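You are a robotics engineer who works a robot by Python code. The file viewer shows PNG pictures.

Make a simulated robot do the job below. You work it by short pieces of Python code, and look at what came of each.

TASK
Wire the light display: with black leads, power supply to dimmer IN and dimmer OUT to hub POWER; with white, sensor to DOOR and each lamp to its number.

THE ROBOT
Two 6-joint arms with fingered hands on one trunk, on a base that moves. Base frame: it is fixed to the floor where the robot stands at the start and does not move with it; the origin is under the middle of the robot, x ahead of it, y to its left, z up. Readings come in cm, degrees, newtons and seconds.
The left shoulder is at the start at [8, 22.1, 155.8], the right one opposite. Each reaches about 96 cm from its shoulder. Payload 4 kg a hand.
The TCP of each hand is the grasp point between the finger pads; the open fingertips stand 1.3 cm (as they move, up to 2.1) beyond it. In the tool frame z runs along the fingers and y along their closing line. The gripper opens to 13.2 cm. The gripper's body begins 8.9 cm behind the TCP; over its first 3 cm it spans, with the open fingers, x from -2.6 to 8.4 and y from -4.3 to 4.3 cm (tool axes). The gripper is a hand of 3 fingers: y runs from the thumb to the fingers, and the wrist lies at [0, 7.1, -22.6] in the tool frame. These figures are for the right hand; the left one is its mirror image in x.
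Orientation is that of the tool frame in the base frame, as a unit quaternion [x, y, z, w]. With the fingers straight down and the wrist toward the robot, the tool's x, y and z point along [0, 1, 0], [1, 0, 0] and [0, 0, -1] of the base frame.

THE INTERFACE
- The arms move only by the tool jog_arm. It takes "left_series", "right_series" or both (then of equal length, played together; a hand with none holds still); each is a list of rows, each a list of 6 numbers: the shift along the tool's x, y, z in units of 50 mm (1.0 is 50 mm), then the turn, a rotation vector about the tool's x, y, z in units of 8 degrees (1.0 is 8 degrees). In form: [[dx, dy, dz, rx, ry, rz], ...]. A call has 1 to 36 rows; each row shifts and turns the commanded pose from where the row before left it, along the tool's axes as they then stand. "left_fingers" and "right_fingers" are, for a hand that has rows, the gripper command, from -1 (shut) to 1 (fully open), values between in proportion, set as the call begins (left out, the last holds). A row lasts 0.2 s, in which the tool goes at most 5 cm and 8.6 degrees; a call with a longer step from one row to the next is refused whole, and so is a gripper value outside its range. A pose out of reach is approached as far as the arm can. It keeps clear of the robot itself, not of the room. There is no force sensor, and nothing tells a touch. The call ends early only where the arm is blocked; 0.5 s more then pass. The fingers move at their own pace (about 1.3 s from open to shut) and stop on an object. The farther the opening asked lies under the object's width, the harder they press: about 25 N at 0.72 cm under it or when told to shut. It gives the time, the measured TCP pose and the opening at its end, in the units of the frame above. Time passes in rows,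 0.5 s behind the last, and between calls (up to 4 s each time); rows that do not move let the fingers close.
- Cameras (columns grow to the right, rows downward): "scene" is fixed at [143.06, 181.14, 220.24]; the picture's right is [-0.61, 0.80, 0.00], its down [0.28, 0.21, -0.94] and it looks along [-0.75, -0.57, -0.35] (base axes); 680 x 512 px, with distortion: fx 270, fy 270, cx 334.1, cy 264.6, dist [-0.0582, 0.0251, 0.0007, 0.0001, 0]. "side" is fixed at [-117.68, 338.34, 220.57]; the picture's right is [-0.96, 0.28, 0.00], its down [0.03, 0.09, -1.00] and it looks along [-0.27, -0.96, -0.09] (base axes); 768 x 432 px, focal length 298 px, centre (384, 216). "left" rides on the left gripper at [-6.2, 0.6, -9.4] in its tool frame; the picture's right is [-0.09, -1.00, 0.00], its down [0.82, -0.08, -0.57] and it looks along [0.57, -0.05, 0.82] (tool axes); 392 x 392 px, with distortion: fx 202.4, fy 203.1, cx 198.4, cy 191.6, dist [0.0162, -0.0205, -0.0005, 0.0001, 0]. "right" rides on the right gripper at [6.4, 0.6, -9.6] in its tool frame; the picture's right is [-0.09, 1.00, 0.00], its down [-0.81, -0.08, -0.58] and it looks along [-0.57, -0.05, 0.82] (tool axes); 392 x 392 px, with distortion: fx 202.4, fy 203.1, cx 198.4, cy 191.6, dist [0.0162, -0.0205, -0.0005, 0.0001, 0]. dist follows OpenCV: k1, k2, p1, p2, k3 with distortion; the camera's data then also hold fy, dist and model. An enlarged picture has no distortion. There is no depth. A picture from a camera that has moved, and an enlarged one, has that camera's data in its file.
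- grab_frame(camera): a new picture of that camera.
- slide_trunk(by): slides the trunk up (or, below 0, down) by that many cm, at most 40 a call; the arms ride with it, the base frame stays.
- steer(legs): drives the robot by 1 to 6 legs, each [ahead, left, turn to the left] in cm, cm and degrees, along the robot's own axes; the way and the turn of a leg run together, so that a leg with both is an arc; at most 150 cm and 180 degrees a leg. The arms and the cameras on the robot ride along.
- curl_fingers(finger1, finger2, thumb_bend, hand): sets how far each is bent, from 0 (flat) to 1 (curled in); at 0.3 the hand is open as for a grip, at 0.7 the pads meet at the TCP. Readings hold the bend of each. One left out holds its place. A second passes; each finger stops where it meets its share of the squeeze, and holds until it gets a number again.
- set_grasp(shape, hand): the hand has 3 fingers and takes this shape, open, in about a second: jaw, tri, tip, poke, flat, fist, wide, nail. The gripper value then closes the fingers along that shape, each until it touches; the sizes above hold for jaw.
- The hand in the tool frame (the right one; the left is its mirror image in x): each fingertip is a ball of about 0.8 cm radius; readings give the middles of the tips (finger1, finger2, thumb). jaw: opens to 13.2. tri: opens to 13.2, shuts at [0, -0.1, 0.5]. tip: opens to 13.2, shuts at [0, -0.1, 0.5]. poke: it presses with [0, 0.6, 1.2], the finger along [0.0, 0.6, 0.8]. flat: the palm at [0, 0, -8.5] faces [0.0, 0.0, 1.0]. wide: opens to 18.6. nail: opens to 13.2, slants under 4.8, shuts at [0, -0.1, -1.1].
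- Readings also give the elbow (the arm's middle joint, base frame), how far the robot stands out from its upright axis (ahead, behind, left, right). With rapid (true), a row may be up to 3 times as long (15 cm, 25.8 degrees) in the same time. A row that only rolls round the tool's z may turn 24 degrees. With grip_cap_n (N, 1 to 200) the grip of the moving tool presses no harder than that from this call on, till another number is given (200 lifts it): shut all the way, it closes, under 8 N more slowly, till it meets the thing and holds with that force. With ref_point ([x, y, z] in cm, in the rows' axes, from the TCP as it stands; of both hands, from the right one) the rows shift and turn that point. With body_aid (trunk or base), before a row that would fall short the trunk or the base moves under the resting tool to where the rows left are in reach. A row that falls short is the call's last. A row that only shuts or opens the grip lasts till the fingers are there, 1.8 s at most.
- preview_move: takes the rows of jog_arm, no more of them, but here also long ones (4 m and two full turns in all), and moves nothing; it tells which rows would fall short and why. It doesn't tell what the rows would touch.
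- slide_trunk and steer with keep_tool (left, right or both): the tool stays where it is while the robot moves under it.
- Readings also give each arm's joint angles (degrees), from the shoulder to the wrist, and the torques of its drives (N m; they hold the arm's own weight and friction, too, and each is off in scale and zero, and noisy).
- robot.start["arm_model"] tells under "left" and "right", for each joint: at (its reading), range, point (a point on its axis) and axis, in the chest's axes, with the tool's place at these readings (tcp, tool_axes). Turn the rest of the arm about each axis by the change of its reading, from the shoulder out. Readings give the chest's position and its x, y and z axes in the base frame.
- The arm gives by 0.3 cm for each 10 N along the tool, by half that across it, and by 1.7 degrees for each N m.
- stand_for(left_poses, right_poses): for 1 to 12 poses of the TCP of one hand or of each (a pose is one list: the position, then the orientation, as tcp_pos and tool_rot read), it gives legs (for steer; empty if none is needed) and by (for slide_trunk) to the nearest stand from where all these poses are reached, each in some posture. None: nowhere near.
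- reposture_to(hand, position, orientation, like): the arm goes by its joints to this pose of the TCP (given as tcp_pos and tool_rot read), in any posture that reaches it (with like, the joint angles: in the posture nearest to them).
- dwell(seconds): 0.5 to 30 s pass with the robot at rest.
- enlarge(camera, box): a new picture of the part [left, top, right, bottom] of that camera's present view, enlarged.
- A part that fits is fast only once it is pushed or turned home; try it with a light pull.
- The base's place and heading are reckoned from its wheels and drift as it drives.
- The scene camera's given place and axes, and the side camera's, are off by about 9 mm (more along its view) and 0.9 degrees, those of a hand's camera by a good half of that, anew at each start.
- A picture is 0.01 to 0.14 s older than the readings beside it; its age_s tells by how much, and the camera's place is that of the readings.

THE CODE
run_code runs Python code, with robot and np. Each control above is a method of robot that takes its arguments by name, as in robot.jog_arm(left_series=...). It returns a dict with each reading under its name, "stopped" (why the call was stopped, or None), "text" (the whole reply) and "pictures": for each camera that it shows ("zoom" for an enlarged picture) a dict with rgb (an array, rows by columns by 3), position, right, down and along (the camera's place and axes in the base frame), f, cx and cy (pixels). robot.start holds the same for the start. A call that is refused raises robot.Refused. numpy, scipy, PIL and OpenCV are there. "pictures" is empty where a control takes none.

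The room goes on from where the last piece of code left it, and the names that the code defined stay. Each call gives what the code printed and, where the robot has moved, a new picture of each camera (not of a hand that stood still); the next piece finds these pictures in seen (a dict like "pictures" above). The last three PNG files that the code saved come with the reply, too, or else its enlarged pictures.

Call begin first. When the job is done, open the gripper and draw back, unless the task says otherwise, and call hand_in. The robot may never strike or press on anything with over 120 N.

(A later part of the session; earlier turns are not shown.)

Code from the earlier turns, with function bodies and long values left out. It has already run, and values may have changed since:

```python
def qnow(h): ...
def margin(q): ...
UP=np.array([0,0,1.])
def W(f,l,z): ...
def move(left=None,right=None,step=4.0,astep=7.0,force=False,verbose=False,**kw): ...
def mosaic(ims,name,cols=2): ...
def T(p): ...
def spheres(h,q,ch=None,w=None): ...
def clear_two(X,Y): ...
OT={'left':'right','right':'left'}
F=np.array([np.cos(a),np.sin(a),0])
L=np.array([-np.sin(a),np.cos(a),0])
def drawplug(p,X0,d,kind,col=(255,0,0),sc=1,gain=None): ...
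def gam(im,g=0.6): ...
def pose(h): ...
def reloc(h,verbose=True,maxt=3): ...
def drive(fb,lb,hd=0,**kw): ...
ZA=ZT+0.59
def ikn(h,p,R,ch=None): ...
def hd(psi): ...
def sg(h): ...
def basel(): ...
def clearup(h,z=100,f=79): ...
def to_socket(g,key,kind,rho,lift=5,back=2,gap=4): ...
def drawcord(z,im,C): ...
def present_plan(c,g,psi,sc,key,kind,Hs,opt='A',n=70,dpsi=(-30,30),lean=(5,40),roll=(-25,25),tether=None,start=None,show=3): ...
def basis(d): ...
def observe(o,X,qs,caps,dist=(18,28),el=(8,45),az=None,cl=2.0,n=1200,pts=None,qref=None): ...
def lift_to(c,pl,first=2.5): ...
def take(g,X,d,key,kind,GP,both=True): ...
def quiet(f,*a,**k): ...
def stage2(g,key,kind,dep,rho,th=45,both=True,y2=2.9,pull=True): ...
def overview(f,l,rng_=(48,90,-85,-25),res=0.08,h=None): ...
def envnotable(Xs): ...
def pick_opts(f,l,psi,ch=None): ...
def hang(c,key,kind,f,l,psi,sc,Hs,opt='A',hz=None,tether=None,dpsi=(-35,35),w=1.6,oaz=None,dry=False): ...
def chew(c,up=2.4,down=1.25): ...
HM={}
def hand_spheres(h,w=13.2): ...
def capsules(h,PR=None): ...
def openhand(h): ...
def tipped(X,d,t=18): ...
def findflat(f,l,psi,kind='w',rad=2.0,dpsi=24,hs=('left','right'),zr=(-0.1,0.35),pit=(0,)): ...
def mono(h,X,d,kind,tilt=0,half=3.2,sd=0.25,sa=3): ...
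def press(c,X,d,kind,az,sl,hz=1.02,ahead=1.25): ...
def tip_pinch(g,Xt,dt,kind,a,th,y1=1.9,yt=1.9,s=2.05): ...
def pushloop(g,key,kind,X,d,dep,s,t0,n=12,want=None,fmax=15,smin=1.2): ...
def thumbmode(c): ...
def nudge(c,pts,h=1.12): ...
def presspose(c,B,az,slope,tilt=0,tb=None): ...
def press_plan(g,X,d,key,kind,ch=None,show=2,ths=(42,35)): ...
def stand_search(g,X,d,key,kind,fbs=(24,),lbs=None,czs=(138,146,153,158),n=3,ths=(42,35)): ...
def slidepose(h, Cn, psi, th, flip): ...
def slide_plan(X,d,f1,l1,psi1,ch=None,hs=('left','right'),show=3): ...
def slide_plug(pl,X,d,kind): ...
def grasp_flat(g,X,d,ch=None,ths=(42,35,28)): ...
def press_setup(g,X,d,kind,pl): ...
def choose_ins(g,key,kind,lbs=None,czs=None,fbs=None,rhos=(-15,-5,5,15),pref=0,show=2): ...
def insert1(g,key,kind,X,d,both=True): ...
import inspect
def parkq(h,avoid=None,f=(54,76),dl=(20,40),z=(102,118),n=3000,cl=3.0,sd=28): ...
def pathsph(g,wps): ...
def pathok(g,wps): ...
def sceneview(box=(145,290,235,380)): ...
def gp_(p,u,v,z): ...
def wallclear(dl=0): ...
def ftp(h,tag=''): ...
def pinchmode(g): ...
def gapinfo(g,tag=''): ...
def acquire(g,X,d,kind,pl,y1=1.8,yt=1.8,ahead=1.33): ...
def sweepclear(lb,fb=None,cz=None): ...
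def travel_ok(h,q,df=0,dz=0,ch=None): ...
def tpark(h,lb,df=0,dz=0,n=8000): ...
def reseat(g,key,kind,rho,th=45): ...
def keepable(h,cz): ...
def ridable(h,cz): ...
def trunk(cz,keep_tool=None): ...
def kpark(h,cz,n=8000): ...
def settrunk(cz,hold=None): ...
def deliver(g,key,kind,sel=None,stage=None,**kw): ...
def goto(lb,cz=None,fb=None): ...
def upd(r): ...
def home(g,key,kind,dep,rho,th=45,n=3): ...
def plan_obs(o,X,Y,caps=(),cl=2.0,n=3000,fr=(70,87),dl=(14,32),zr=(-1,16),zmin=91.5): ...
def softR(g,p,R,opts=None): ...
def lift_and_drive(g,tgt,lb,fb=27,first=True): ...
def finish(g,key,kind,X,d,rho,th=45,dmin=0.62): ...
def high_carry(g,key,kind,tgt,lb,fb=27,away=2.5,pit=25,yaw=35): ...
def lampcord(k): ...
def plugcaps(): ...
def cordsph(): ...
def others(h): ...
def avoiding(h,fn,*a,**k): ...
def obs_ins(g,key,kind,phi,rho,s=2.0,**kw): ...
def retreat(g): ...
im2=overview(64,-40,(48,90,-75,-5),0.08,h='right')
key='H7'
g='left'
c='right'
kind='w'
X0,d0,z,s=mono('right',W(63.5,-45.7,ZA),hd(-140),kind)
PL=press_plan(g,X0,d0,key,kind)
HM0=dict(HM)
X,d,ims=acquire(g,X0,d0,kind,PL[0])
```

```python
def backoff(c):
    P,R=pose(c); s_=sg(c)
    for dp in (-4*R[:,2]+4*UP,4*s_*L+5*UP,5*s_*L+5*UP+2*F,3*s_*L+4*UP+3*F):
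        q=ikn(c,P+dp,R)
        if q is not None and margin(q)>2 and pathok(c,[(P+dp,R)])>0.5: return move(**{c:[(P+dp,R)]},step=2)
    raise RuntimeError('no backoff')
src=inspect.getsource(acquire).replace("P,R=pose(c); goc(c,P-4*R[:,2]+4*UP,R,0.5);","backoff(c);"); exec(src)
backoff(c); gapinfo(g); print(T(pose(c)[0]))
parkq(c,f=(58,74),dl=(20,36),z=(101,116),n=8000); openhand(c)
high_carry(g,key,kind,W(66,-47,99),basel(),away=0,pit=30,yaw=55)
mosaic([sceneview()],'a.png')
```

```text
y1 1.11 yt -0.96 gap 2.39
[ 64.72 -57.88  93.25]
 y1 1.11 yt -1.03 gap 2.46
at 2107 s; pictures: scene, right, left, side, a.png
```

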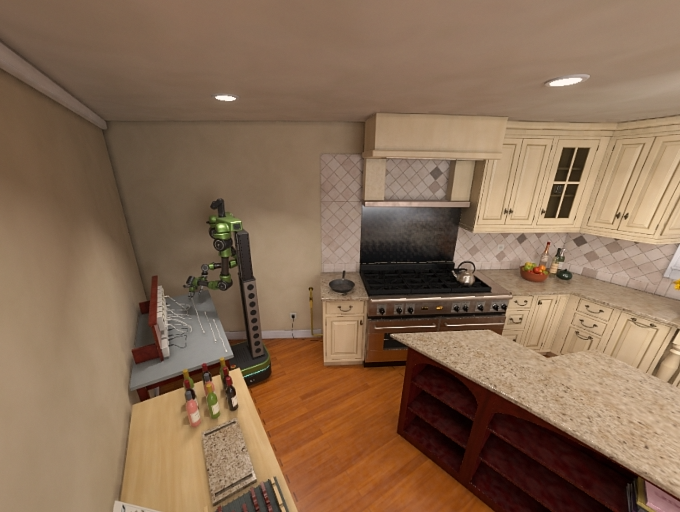

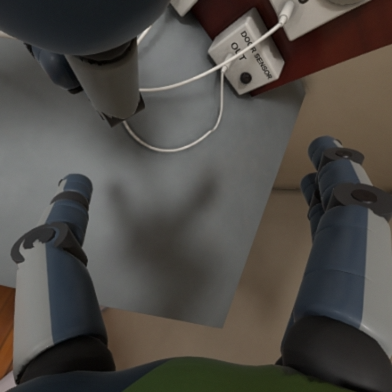

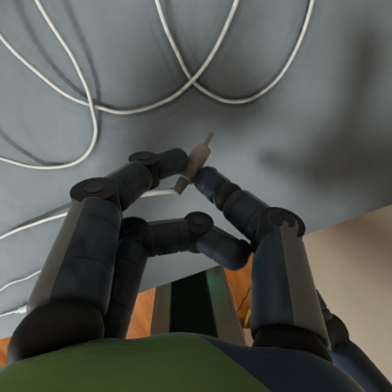

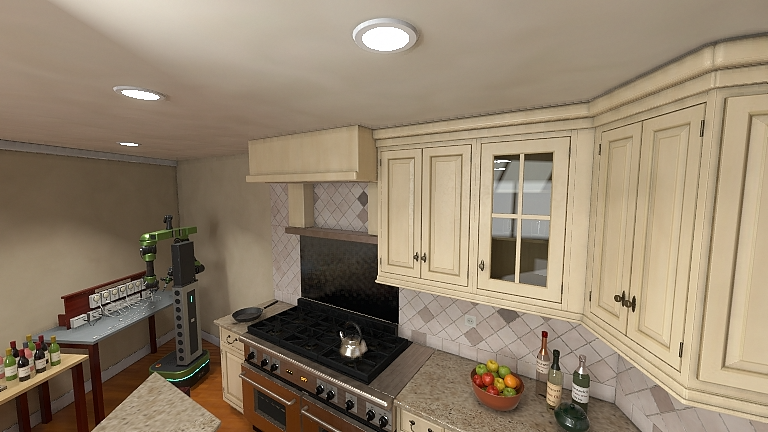

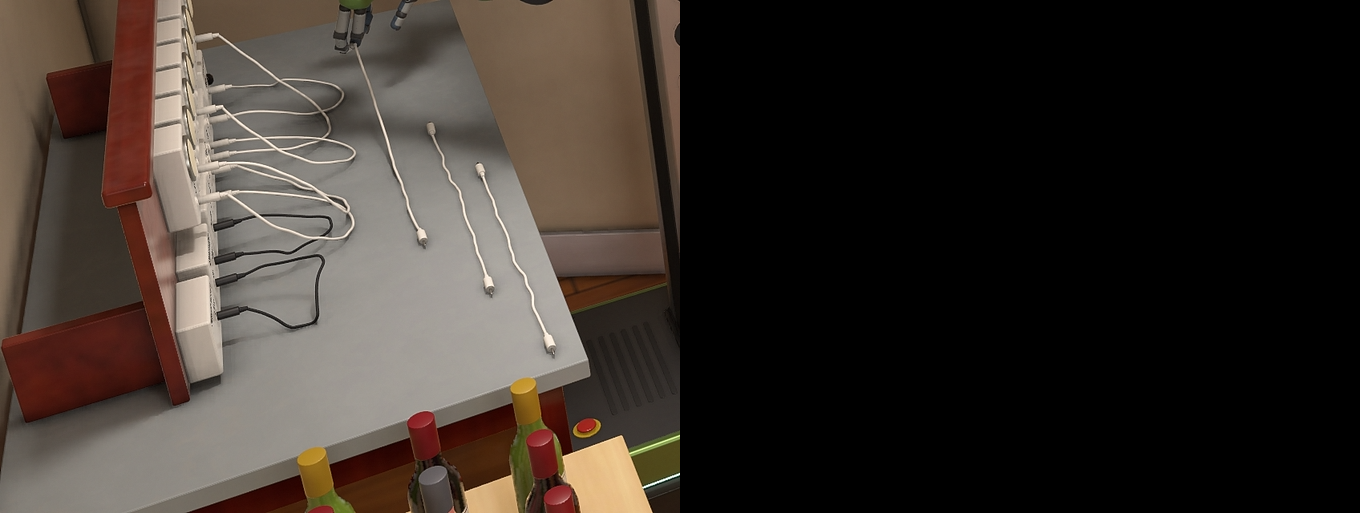

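```python
if not travel_ok(c,qnow(c)) or sweepclear(-45)[c]<2.5: tpark(c,-45)
sw=sweepclear(-45); print(sw,wallclear(-12))
assert min(sw.values())>2
drive(27,-45,0); gapinfo(g); print(reloc(g,verbose=False) or reloc(c,verbose=False))
v1=sceneview()
CI=choose_ins(g,key,kind,rhos=(-12,-8,-4,0,5,25),pref=-5,show=4)
mosaic([v1],'a.png')
```

```text
{'left': 3.3, 'right': 4.0} 23.838918016031357
stand (array([ 26.95, -44.78, 157.96]), np.float64(-0.8919784475849603))
 y1 1.11 yt -1.03 gap 2.46
reloc poor left 0
reloc poor right 0
False
ins fb 27 lb -45 cz 138 rho -8 [-31.  -1. 101.  -7. -34. 136.] plugs 0.7 env 4.1
ins fb 27 lb -45 cz 138 rho -4 [-30.  -1. 102.  -3. -31. 136.] plugs 0.7 env 4.2
ins fb 27 lb -45 cz 133 rho -4 [-30.  -0. 109.  -2. -40. 135.] plugs 0.7 env 4.1
ins fb 27 lb -45 cz 133 rho -8 [-31.   1. 109.  -6. -42. 135.] plugs 0.7 env 3.9
at 2109 s; pictures: scene, right, left, side, a.png
```

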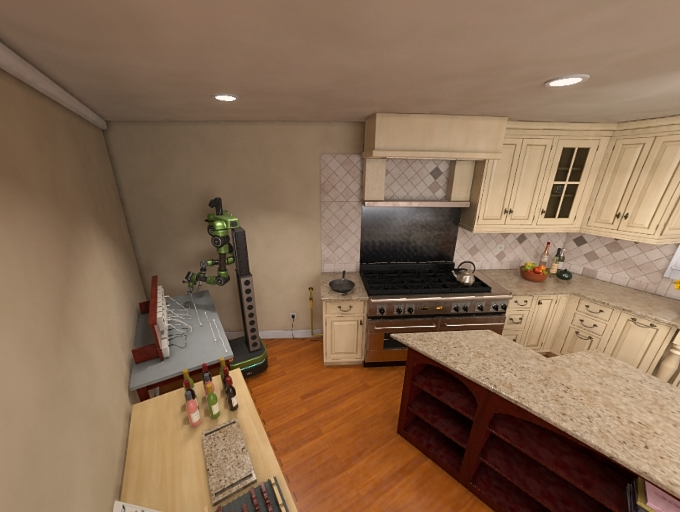

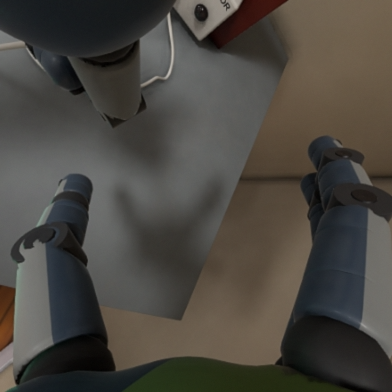

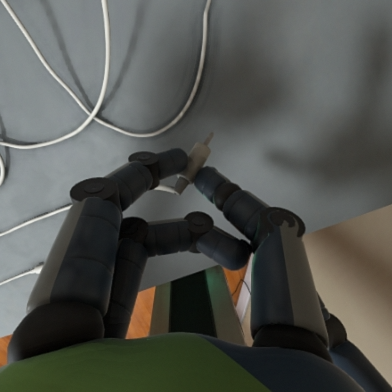

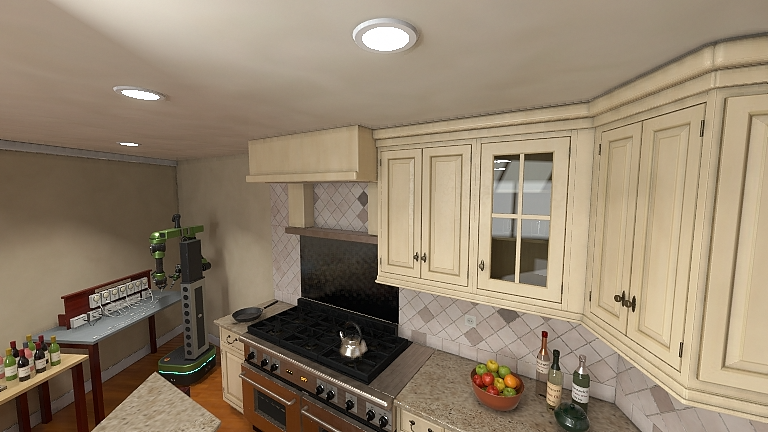

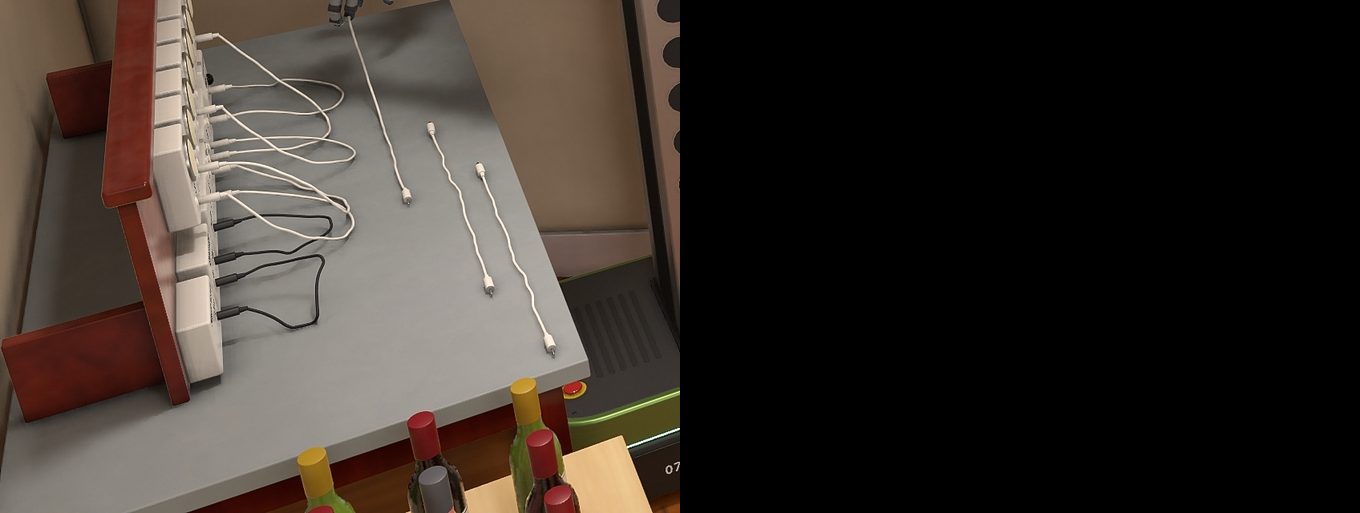

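```python
src=inspect.getsource(to_socket).replace("    obs_ins(g,key","    print('reloc',reloc(g,verbose=False))\n    obs_ins(g,key"); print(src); exec(src)
X,d,rho,ims=deliver(g,key,kind,sel=CI,stage=W(70,-48,98)); gapinfo(g)
mosaic(ims,'a.png')
```

```text
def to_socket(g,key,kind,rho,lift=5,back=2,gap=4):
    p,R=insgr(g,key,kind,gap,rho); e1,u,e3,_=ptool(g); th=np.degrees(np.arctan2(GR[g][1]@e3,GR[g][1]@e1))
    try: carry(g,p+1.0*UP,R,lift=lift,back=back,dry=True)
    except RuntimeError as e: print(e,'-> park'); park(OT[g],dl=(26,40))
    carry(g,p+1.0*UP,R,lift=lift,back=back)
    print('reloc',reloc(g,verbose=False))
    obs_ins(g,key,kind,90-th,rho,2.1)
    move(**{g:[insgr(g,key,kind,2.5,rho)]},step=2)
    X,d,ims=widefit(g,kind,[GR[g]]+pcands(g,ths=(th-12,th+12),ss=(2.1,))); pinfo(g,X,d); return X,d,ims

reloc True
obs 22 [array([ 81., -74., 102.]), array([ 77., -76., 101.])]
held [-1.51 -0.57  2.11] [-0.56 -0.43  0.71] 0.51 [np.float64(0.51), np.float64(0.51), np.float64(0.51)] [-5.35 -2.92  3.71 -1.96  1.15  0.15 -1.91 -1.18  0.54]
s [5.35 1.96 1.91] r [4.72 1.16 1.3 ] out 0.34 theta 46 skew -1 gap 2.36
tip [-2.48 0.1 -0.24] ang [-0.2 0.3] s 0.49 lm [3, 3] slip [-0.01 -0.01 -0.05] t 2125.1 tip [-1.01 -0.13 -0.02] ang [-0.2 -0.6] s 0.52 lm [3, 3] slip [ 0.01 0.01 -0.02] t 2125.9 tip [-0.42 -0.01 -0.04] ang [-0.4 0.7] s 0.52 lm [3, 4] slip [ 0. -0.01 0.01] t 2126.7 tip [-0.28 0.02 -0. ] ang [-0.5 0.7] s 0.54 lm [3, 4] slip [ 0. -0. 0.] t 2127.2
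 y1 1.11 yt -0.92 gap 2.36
at 2127 s; pictures: scene, right, left, side, a.png
```

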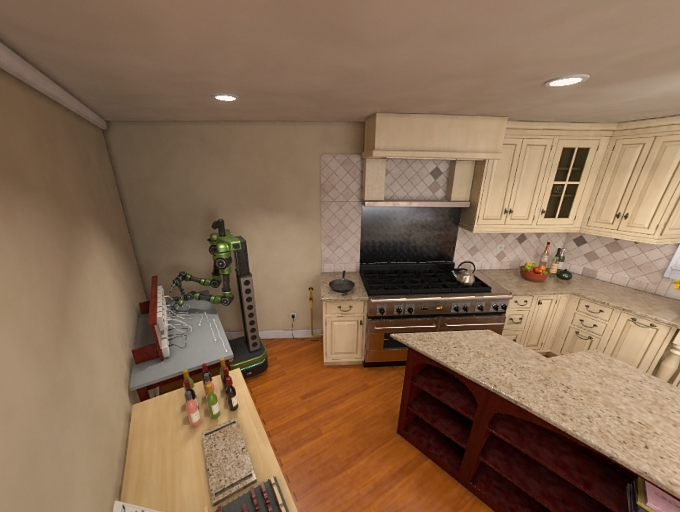

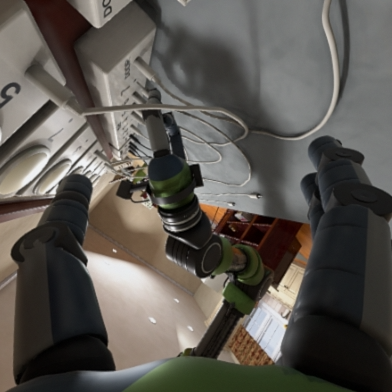

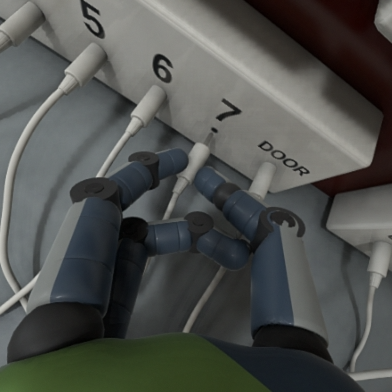

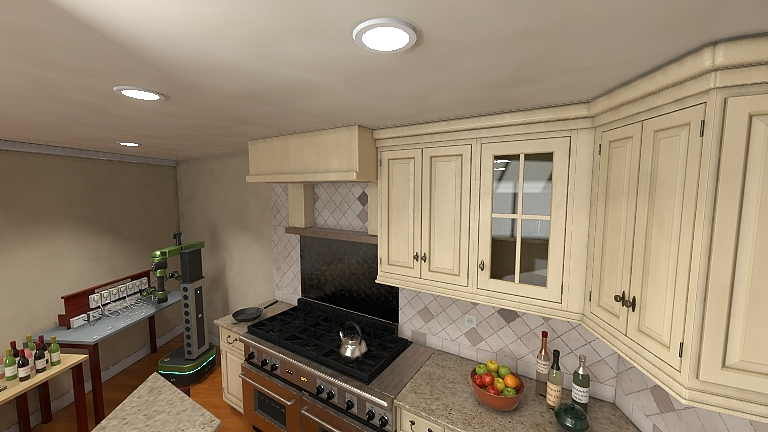

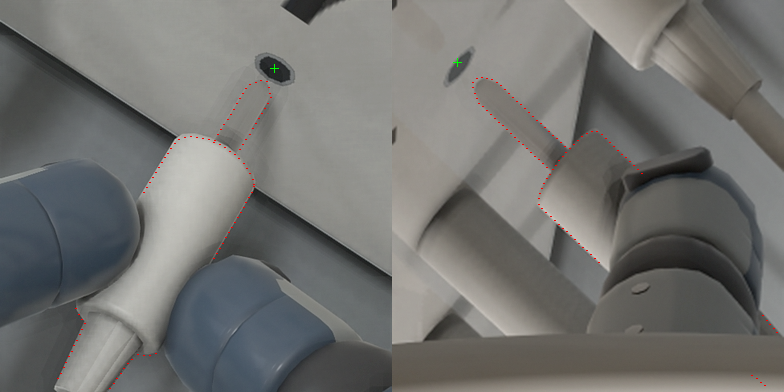

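```python
mosaic([gam(i,0.8) for i in quiet(finish,g,key,kind,X,d,rho)],'a.png')
```

```text
0.20(-0.3,-0.1) F -1 s 1.90 0.36(-1.4,0.7) F 3 s 1.90 0.61(3.6,0.3) F 2 s 1.74 0.78(-0.2,1.6) F 4 s 1.64 0.82(-1.5,0.7) F 7 s 1.53 0.81(-0.5,1.8) 0.82(-0.9,1.2) 0.81(-1.8,0.7) F [-0.4 0.1 0.7] 0.85(-0.6,0.8) F [ 5.8 -0.6 0.8] 1.00(-1.0,1.9) F [11.9 0.4 0.8] 1.39(-0.5,0.5) F [14.1 -0. -0.3] pull 1.39(1.3,-0.5) F [-3.1 -1.1 1.9] 1.39(-0.0,-0.1) F [8. 0.2 1.3] 1.39(-0.0,-0.3) F [15. -0.6 -0.4] 1.39(0.1,-0.3) F [4.6 0.2 1.7] 1.39(-0.3,-0.2) 1.38(-0.3,0.1) DONE ['H2', 'H4', 'H5', 'H6', 'H7', 'HD', 'HP', 'IN', 'L2', 'L4', 'L5', 'L6', 'OUT', 'PS', 'SE']
at 2147 s; pictures: scene, left, side, a.png
```

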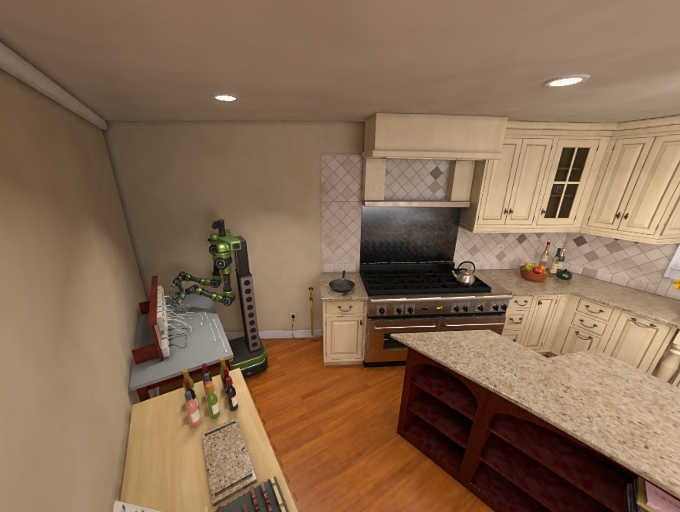

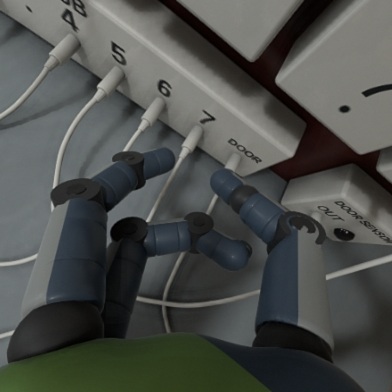

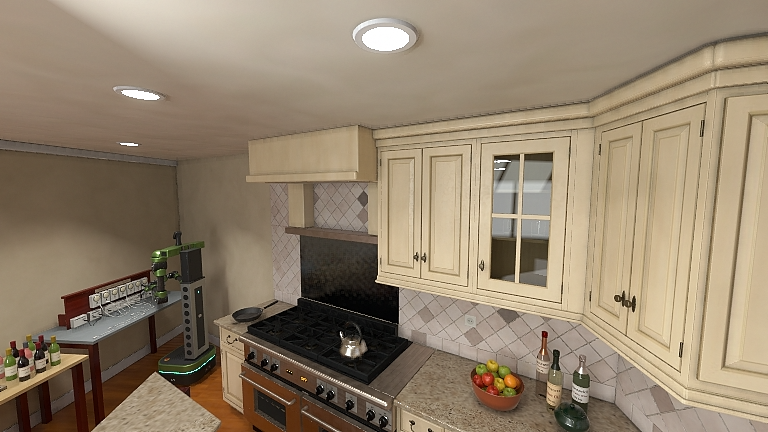

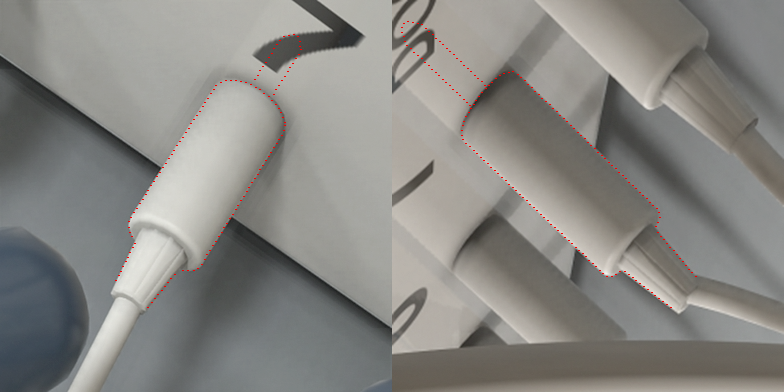

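```python
retreat(g); goto(-20,156,27)
im1=overview(64,-12,(48,90,-50,20),0.08,h='left'); mosaic([im1],'a.png')
```

```text
stand (array([ 27.05, -19.77, 155.83]), np.float64(-0.8347396115805107))
reloc poor right 2
at 2158 s; pictures: scene, right, left, side, a.png
```

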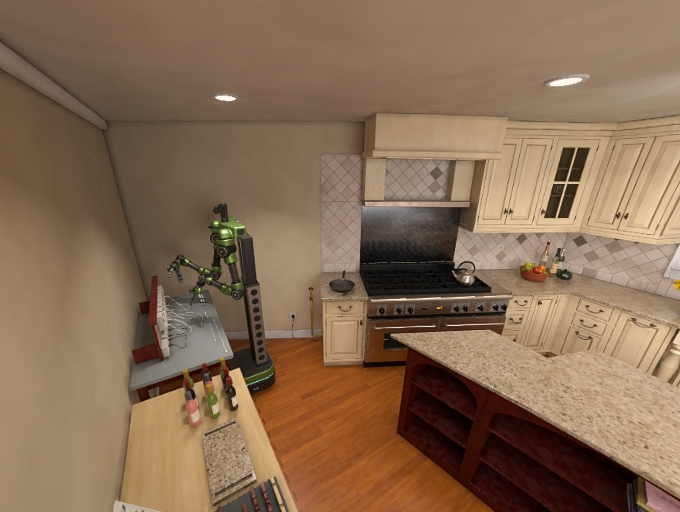

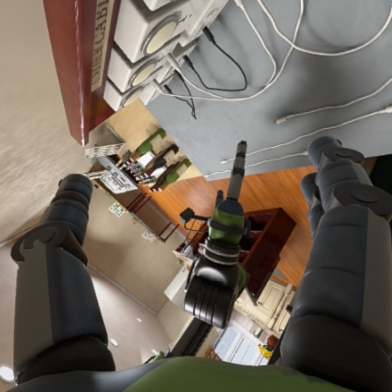

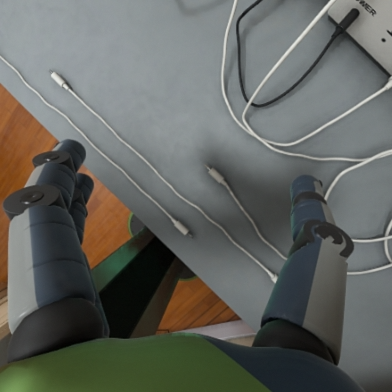

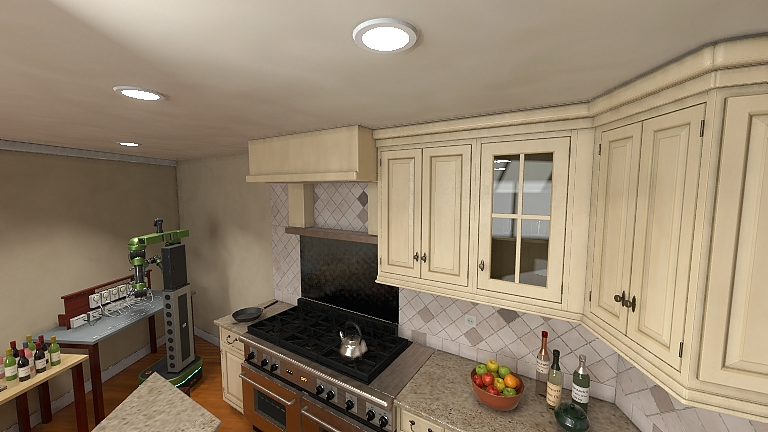

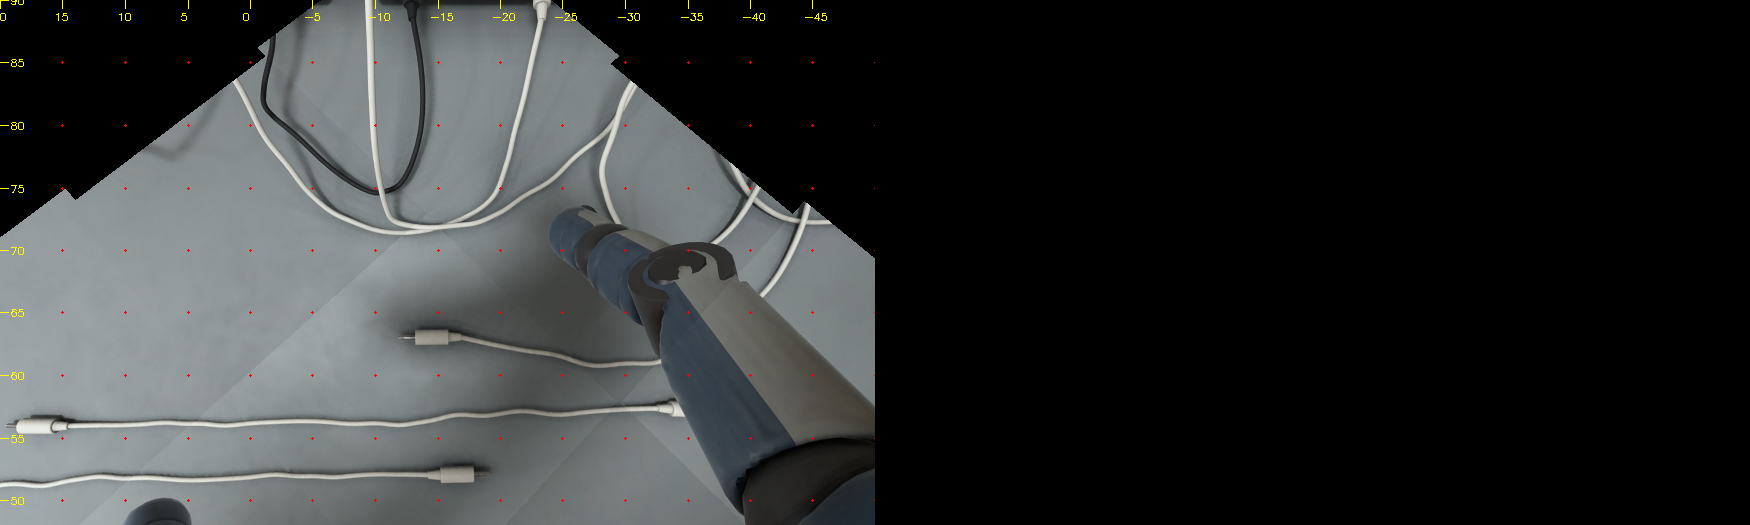

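```python
key='L7'; g='right'; c='left'; kind='w'
X0,d0,z,s=mono('left',W(63.05,-13.2,ZA),hd(90),kind)
PL=press_plan(g,X0,d0,key,kind)
if not PL:
    out=stand_search(g,X0,d0,key,kind,fbs=(24,27),lbs=(-28,-24,-20),czs=(156,158)); goto(out[0][2],out[0][3],out[0][1]); PL=press_plan(g,X0,d0,key,kind)
X,d,ims=acquire(g,X0,d0,kind,PL[0])
mosaic(ims,'a.png')
```

```text
left mono [ 63.11 -13.28  85.55] [90.25  0.  ] 0.69
right th 42 [-24.   1.  74.  50. -95.  39.] | press az 330 slope 52 [ 15. -17.  88.  53. -84.  20.] two 2.6 env 2.1 arm 12.3 cross 36
right th 42 [-24.   1.  74.  50. -95.  39.] | press az 315 slope 52 [ 14.  -9.  82.  48. -95.  12.] two 2.9 env 2.1 arm 11.8 cross 37
right mono [ 63.01 -13.37  85.55] [90.58  0.  ] 0.77
left mono [ 63.04 -13.37  85.55] [90.46  0.  ] 0.65
left mono [ 63.11 -13.48  85.55] [90.13  0.  ] 0.73
press F [ 0.1  0.4 -2.3] ball h 1.24
right mono [ 62.99 -13.47  85.51] [ 86.73 -17.98] 0.74
tilt -20 s 0.78
right mono [ 63.03 -13.42  85.51] [ 86.71 -18.  ] 0.76
ball h [1.1  1.46]
gap 2.52
shut y1 1.18 yt -1.02 gap 2.52
lifted y1 1.18 yt -0.88 gap 2.39
again y1 1.11 yt -0.93 gap 2.36
held [ 1.84 -0.71  1.95] [ 0.58 -0.44  0.69] 0.69 [np.float64(0.69), np.float64(0.69), np.float64(0.69), np.float64(0.69), np.float64(0.69)] [-5.4   3.1   3.5  -2.01 -1.05 -0.26 -1.97  1.28  0.14]
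s [5.4  2.01 1.97] r [4.68 1.08 1.29] out -0.07 theta 44 skew -1 gap 2.36
end y1 1.23 yt -0.87 gap 2.45
at 2186 s; pictures: scene, right, left, side, a.png
```

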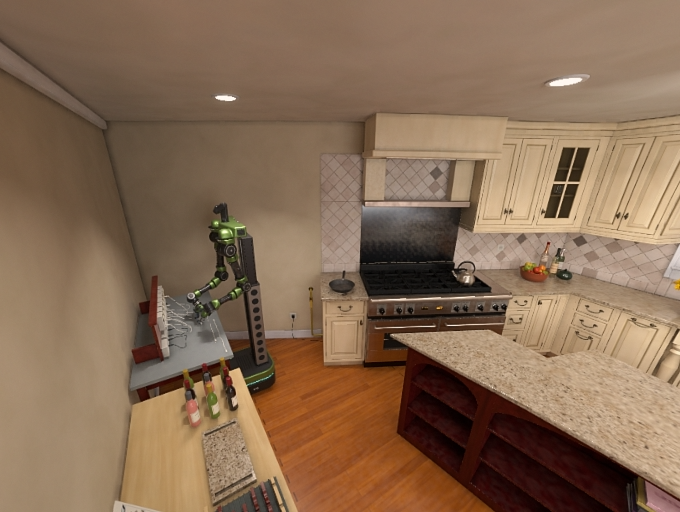

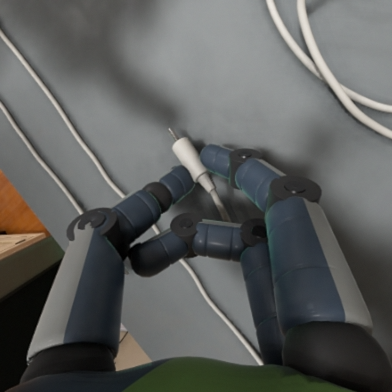

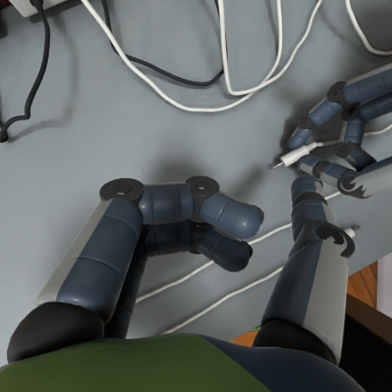

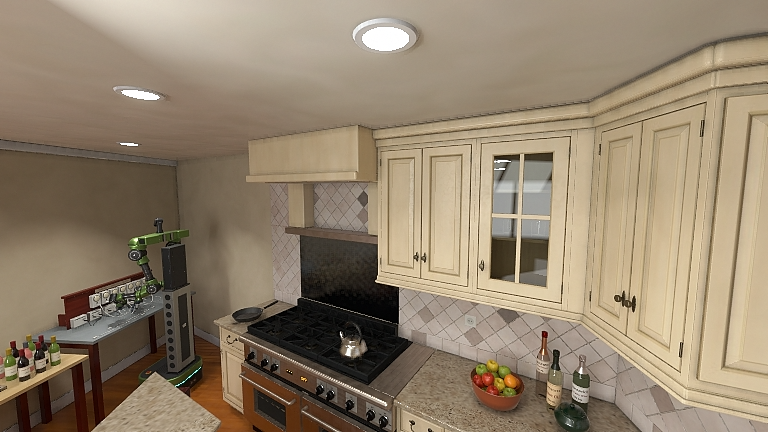

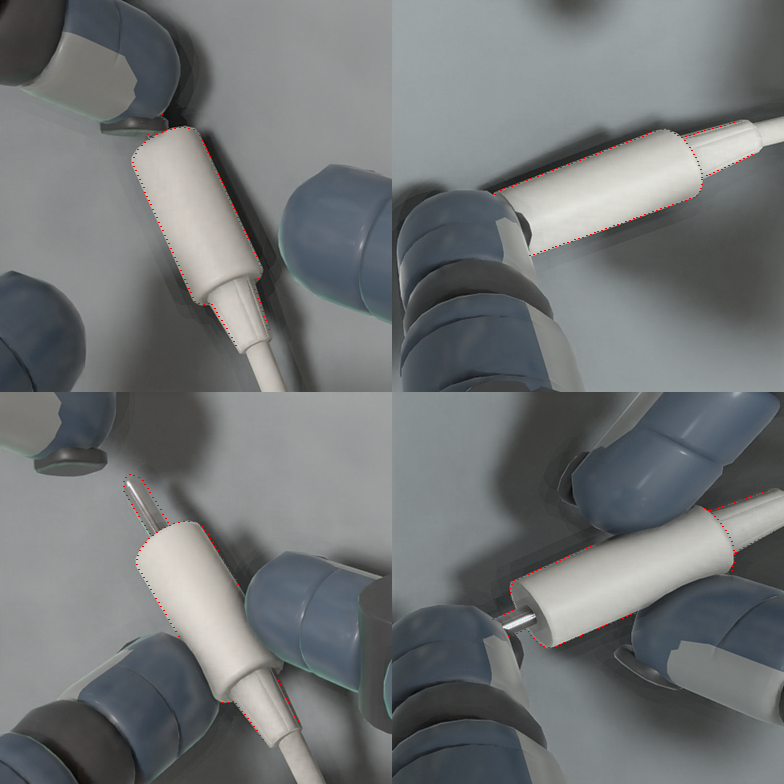

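```python
high_carry(g,key,kind,W(68,-25,106),-36,away=0)
X,d,rho,ims=deliver(g,key,kind,rhos=(-15,-5,5),czs=(148,152,156),pref=-5,stage=W(73,-46,105)); gapinfo(g)
mosaic(ims,'a.png')
```

```text
y1 1.23 yt -0.87 gap 2.45
{'left': 3.1, 'right': 6.3} True
stand (array([ 26.84, -36.67, 155.92]), np.float64(-0.8883570237978013))
 y1 1.23 yt -0.87 gap 2.45
reloc poor right 0
reloc poor left 2
False
ins fb 27 lb -37 cz 152 rho -5 [-12.  -6. 103.  28. -35. 103.] plugs 5.5 env 4.3
ins fb 27 lb -37 cz 148 rho -5 [-12.  -6. 110.  24. -41. 107.] plugs 5.5 env 4.3
reloc True
obs 309 [array([ 81., -25., 103.]), array([ 79., -19., 101.])]
held [ 1.83 -0.83  1.9 ] [ 0.59 -0.43  0.69] 0.64 [np.float64(0.64), np.float64(0.64), np.float64(0.64)] [-5.54  2.9   3.48 -1.94 -1.2  -0.18 -2.01  1.18  0.15]
s [5.54 1.94 2.01] r [4.53 1.21 1.19] out -0.01 theta 44 skew 2 gap 2.41
tip [-2.48 0.24 -0.08] ang [-1.3 0.4] s 0.63 lm [2, 6] slip [-0.02 0.01 -0.02] t 2206.0 tip [-1.02 -0.01 0.05] ang [0.5 0.3] s 0.63 lm [2, 6] slip [ 0.03 -0. -0.02] t 2207.2 tip [-0.44 -0.11 -0.03] ang [-0.5 -0.4] s 0.57 lm [4, 7] slip [-0.03 0. 0.03] t 2207.9 tip [-0.34 -0.05 0.02] ang [-0.6 -0.5] s 0.56 lm [4, 7] slip [-0. 0. -0.] t 2208.5 tip [-0.17 0.03 0.03] ang [-0.5 -0.5] s 0.56 lm [4, 8] slip [ 0.01 -0.01 0.02] t 2208.9 tip [-0.15 0.07 -0.01] ang [ 0.2 -0.4] s 0.58 lm [4, 8] slip [ 0.01 -0.01 -0.01] t 2209.5
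 y1 1.04 yt -1.00 gap 2.41
at 2209 s; pictures: scene, right, left, side, a.png
```

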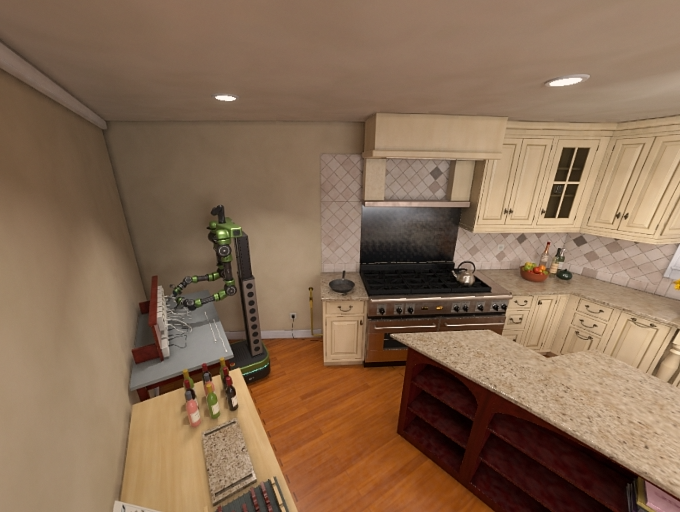

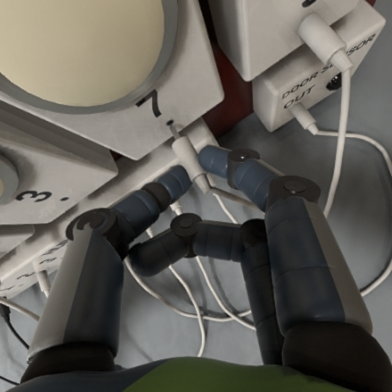

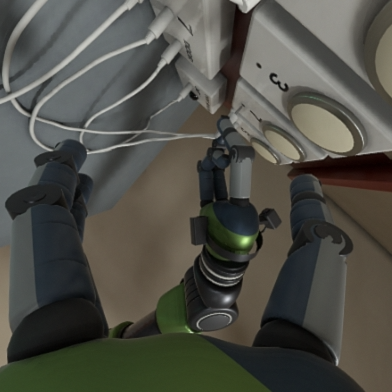

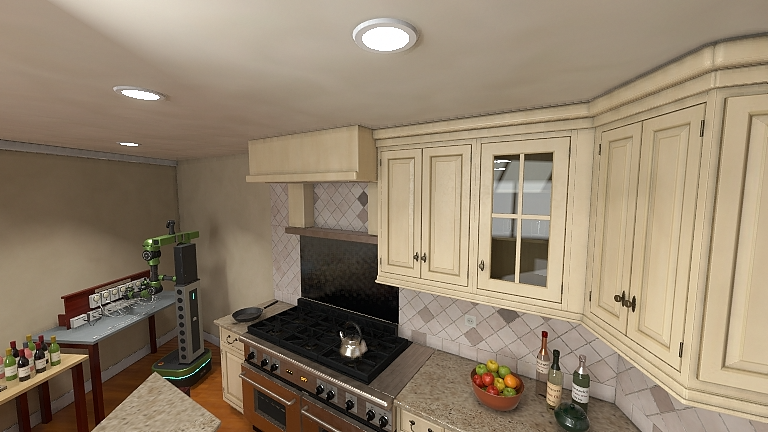

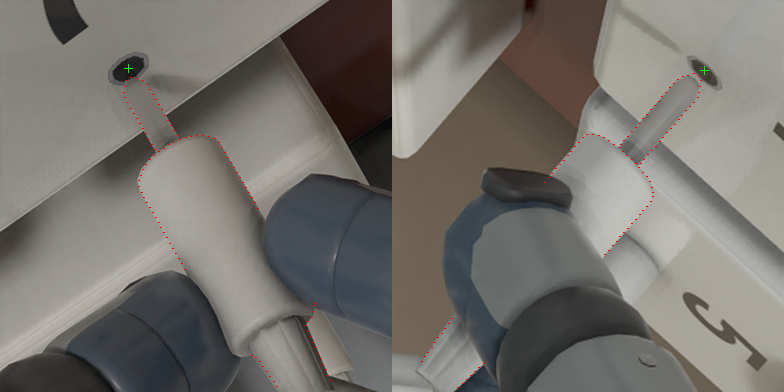

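```python
mosaic([gam(i,0.8) for i in quiet(finish,g,key,kind,X,d,rho)],'a.png')
```

```text
0.24(0.2,-0.1) F 2 s 1.98 0.39(0.6,0.7) F 5 s 1.96 0.64(1.5,0.1) F 6 s 1.95 0.78(1.5,1.4) F 8 s 1.94 0.84(2.4,1.4) F 10 s 1.92 0.86(-0.4,0.4) 0.87(-0.4,0.8) 0.87(-0.9,-0.8) F [ 2.7 1.3 -0.3] 0.91(1.2,2.6) F [6.7 0.5 0.4] 1.26(-2.3,-1.1) F [11.1 1.5 -0.5] 1.38(1.0,-0.3) F [ 9.8 -2.7 -0.5] 1.38(0.8,-0.7) F [ 5.5 -0.7 2. ] 1.44(0.1,-0.4) 1.42(0.0,-0.5) DONE ['H2', 'H4', 'H5', 'H6', 'H7', 'HD', 'HP', 'IN', 'L2', 'L4', 'L5', 'L6', 'L7', 'OUT', 'PS', 'SE']
at 2225 s; pictures: scene, right, side, a.png
```

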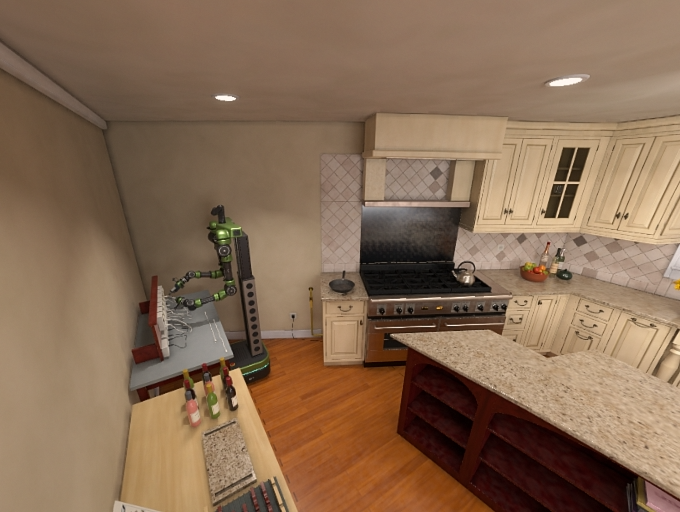

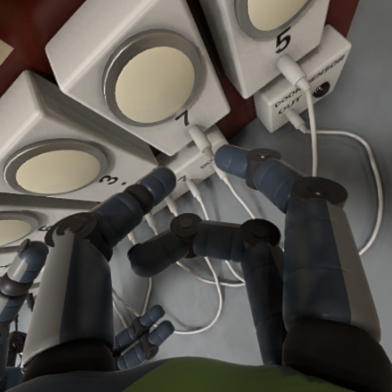

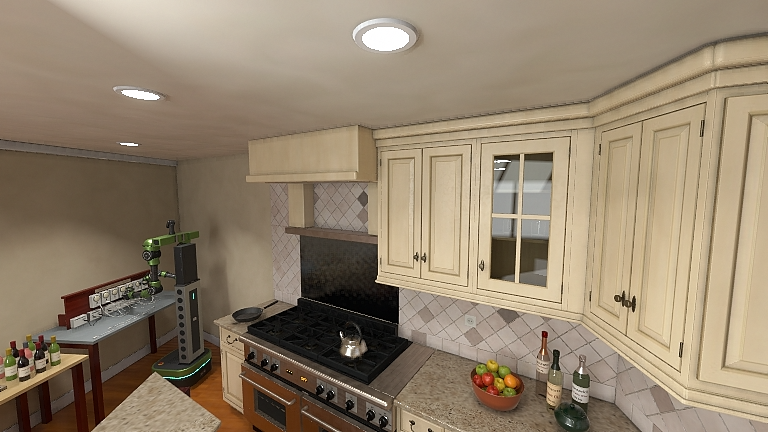

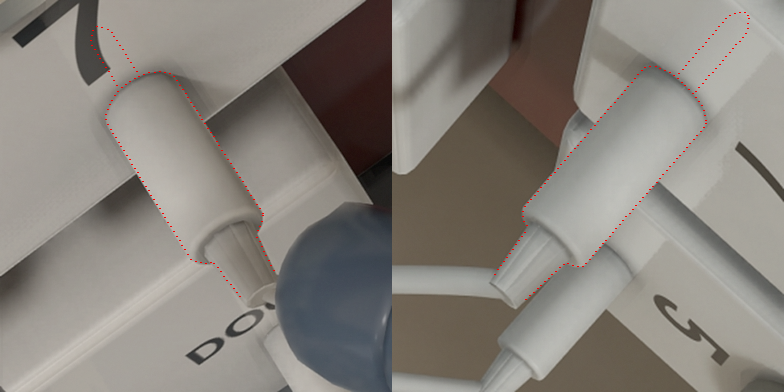

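```python
mosaic([gam(i,0.8) for i in quiet(home,g,key,kind,1.38,rho)],'a.png')
```

```text
1.40(-0.1,-0.4) 1.43(0.1,-0.4) 1.39(-0.7,-1.5) F [-0.9 0.9 2.2] 1.38(0.2,0.3) F [ 8.4 -0.7 -2.1] 1.38(0.5,0.5) F [ 9.8 -2.4 -0.8] 1.39(0.3,0.5) F [ 7.4 -0.4 -0.4] 1.39(-0.1,0.5) 1.43(-0.1,0.3) DONE ['H2', 'H4', 'H5', 'H6', 'H7', 'HD', 'HP', 'IN', 'L2', 'L4', 'L5', 'L6', 'L7', 'OUT', 'PS', 'SE']
at 2236 s; pictures: scene, side, a.png
```

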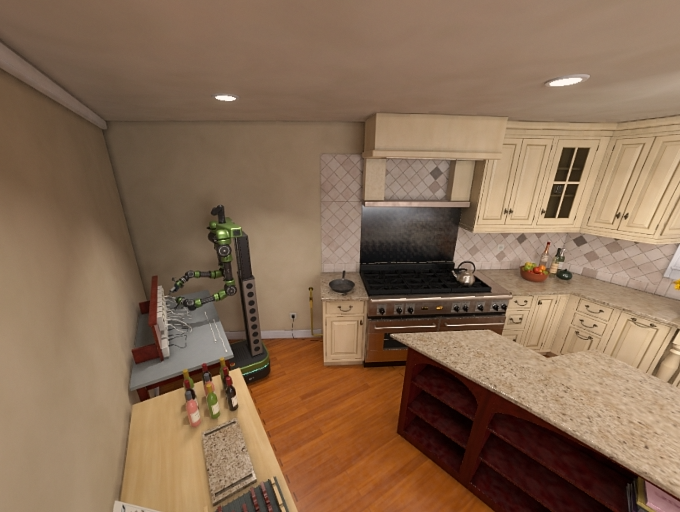

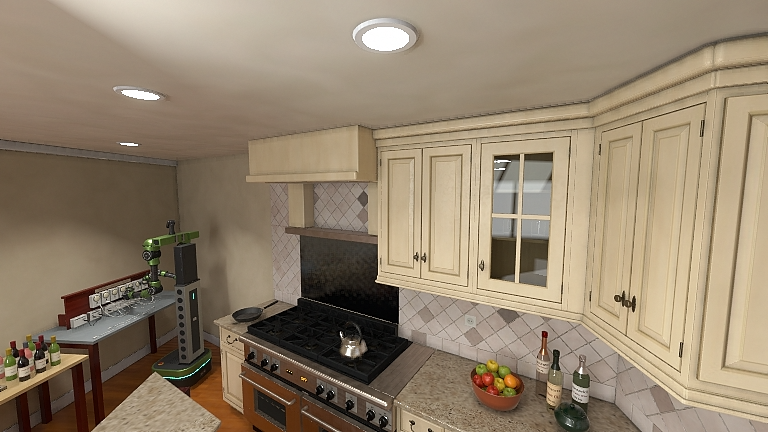

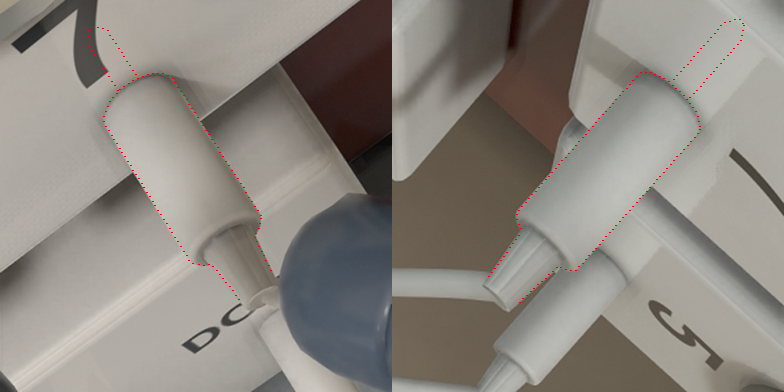

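```python
SRC={}
SRC['stage2']=inspect.getsource(stage2).replace("if home and f[0]>10 and not pulled:","if home and f[0]>7.5 and not pulled:").replace("if home and f[0]>9 and tilt<1.8: break","if home and pulled and f[0]>9 and tilt<1.8: break"); exec(SRC['stage2'])
mosaic([gam(i,0.8) for i in quiet(home,g,key,kind,1.38,rho)],'a.png')
```

```text
1.43(-0.3,0.3) 1.43(0.0,0.3) 1.38(0.4,-0.1) F [ 0.6 -0.3 0.2] 1.39(-0.2,-0.0) F [10.4 0.3 -0.1] pull 1.37(0.5,0.3) F [-1.8 0.6 0.1] 1.37(-2.3,0.5) F [ 7.4 3.7 -0.3] 1.40(4.4,0.1) F [ 5.8 -4.9 -0.6] 1.38(-1.7,0.1) F [ 3.6 4.2 -1.2] 1.38(1.3,1.4) F [-2.5 -0.4 -1.7] 1.38(1.4,1.1) 1.38(0.6,1.3) DONE ['H2', 'H4', 'H5', 'H6', 'H7', 'HD', 'HP', 'IN', 'L2', 'L4', 'L5', 'L6', 'L7', 'OUT', 'PS', 'SE']
at 2252 s; pictures: scene, right, side, a.png
```

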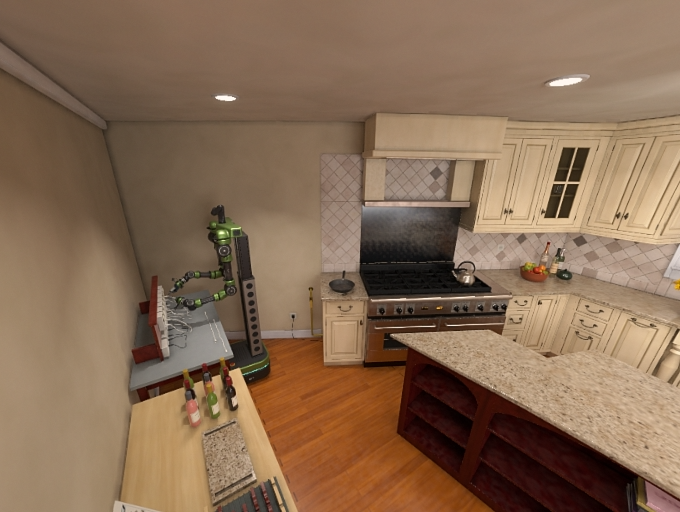

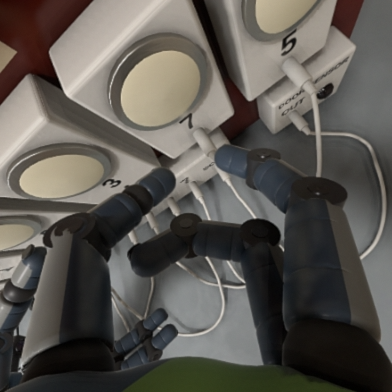

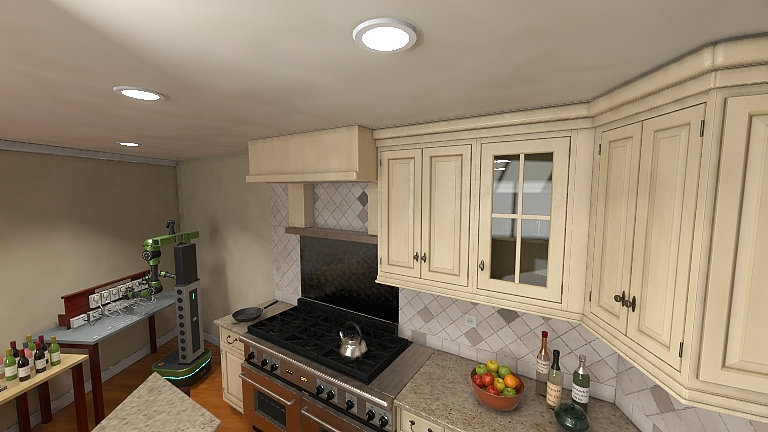

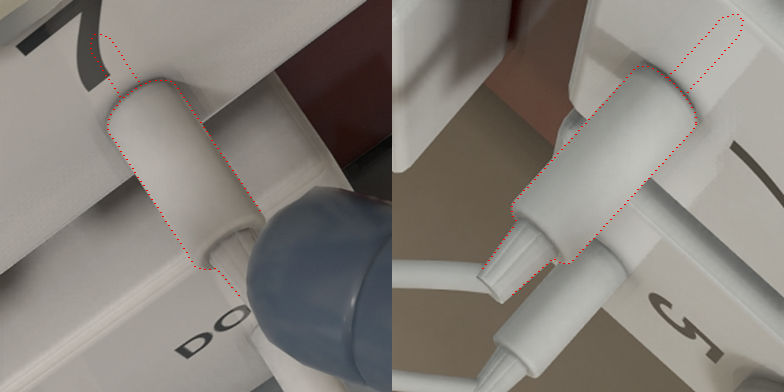

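```python
mosaic([gam(i,0.8) for i in quiet(reseat,g,key,kind,rho)],'a.png')
```

```text
1.37(0.7,1.3) 1.39(1.0,1.3) 1.38(1.0,0.4) F [-2.5 -0.7 1.8] 1.37(0.7,-0.2) F [ 7.8 -0.7 0.5] 1.39(0.2,-0.2) F [ 9.5 -0.8 0.5] 1.40(0.1,-0.1) F [ 8.4 -0.8 0.2] 1.43(0.1,0.2) 1.42(0.2,0.1) DONE ['H2', 'H4', 'H5', 'H6', 'H7', 'HD', 'HP', 'IN', 'L2', 'L4', 'L5', 'L6', 'L7', 'OUT', 'PS', 'SE']
at 2262 s; pictures: scene, right, side, a.png
```

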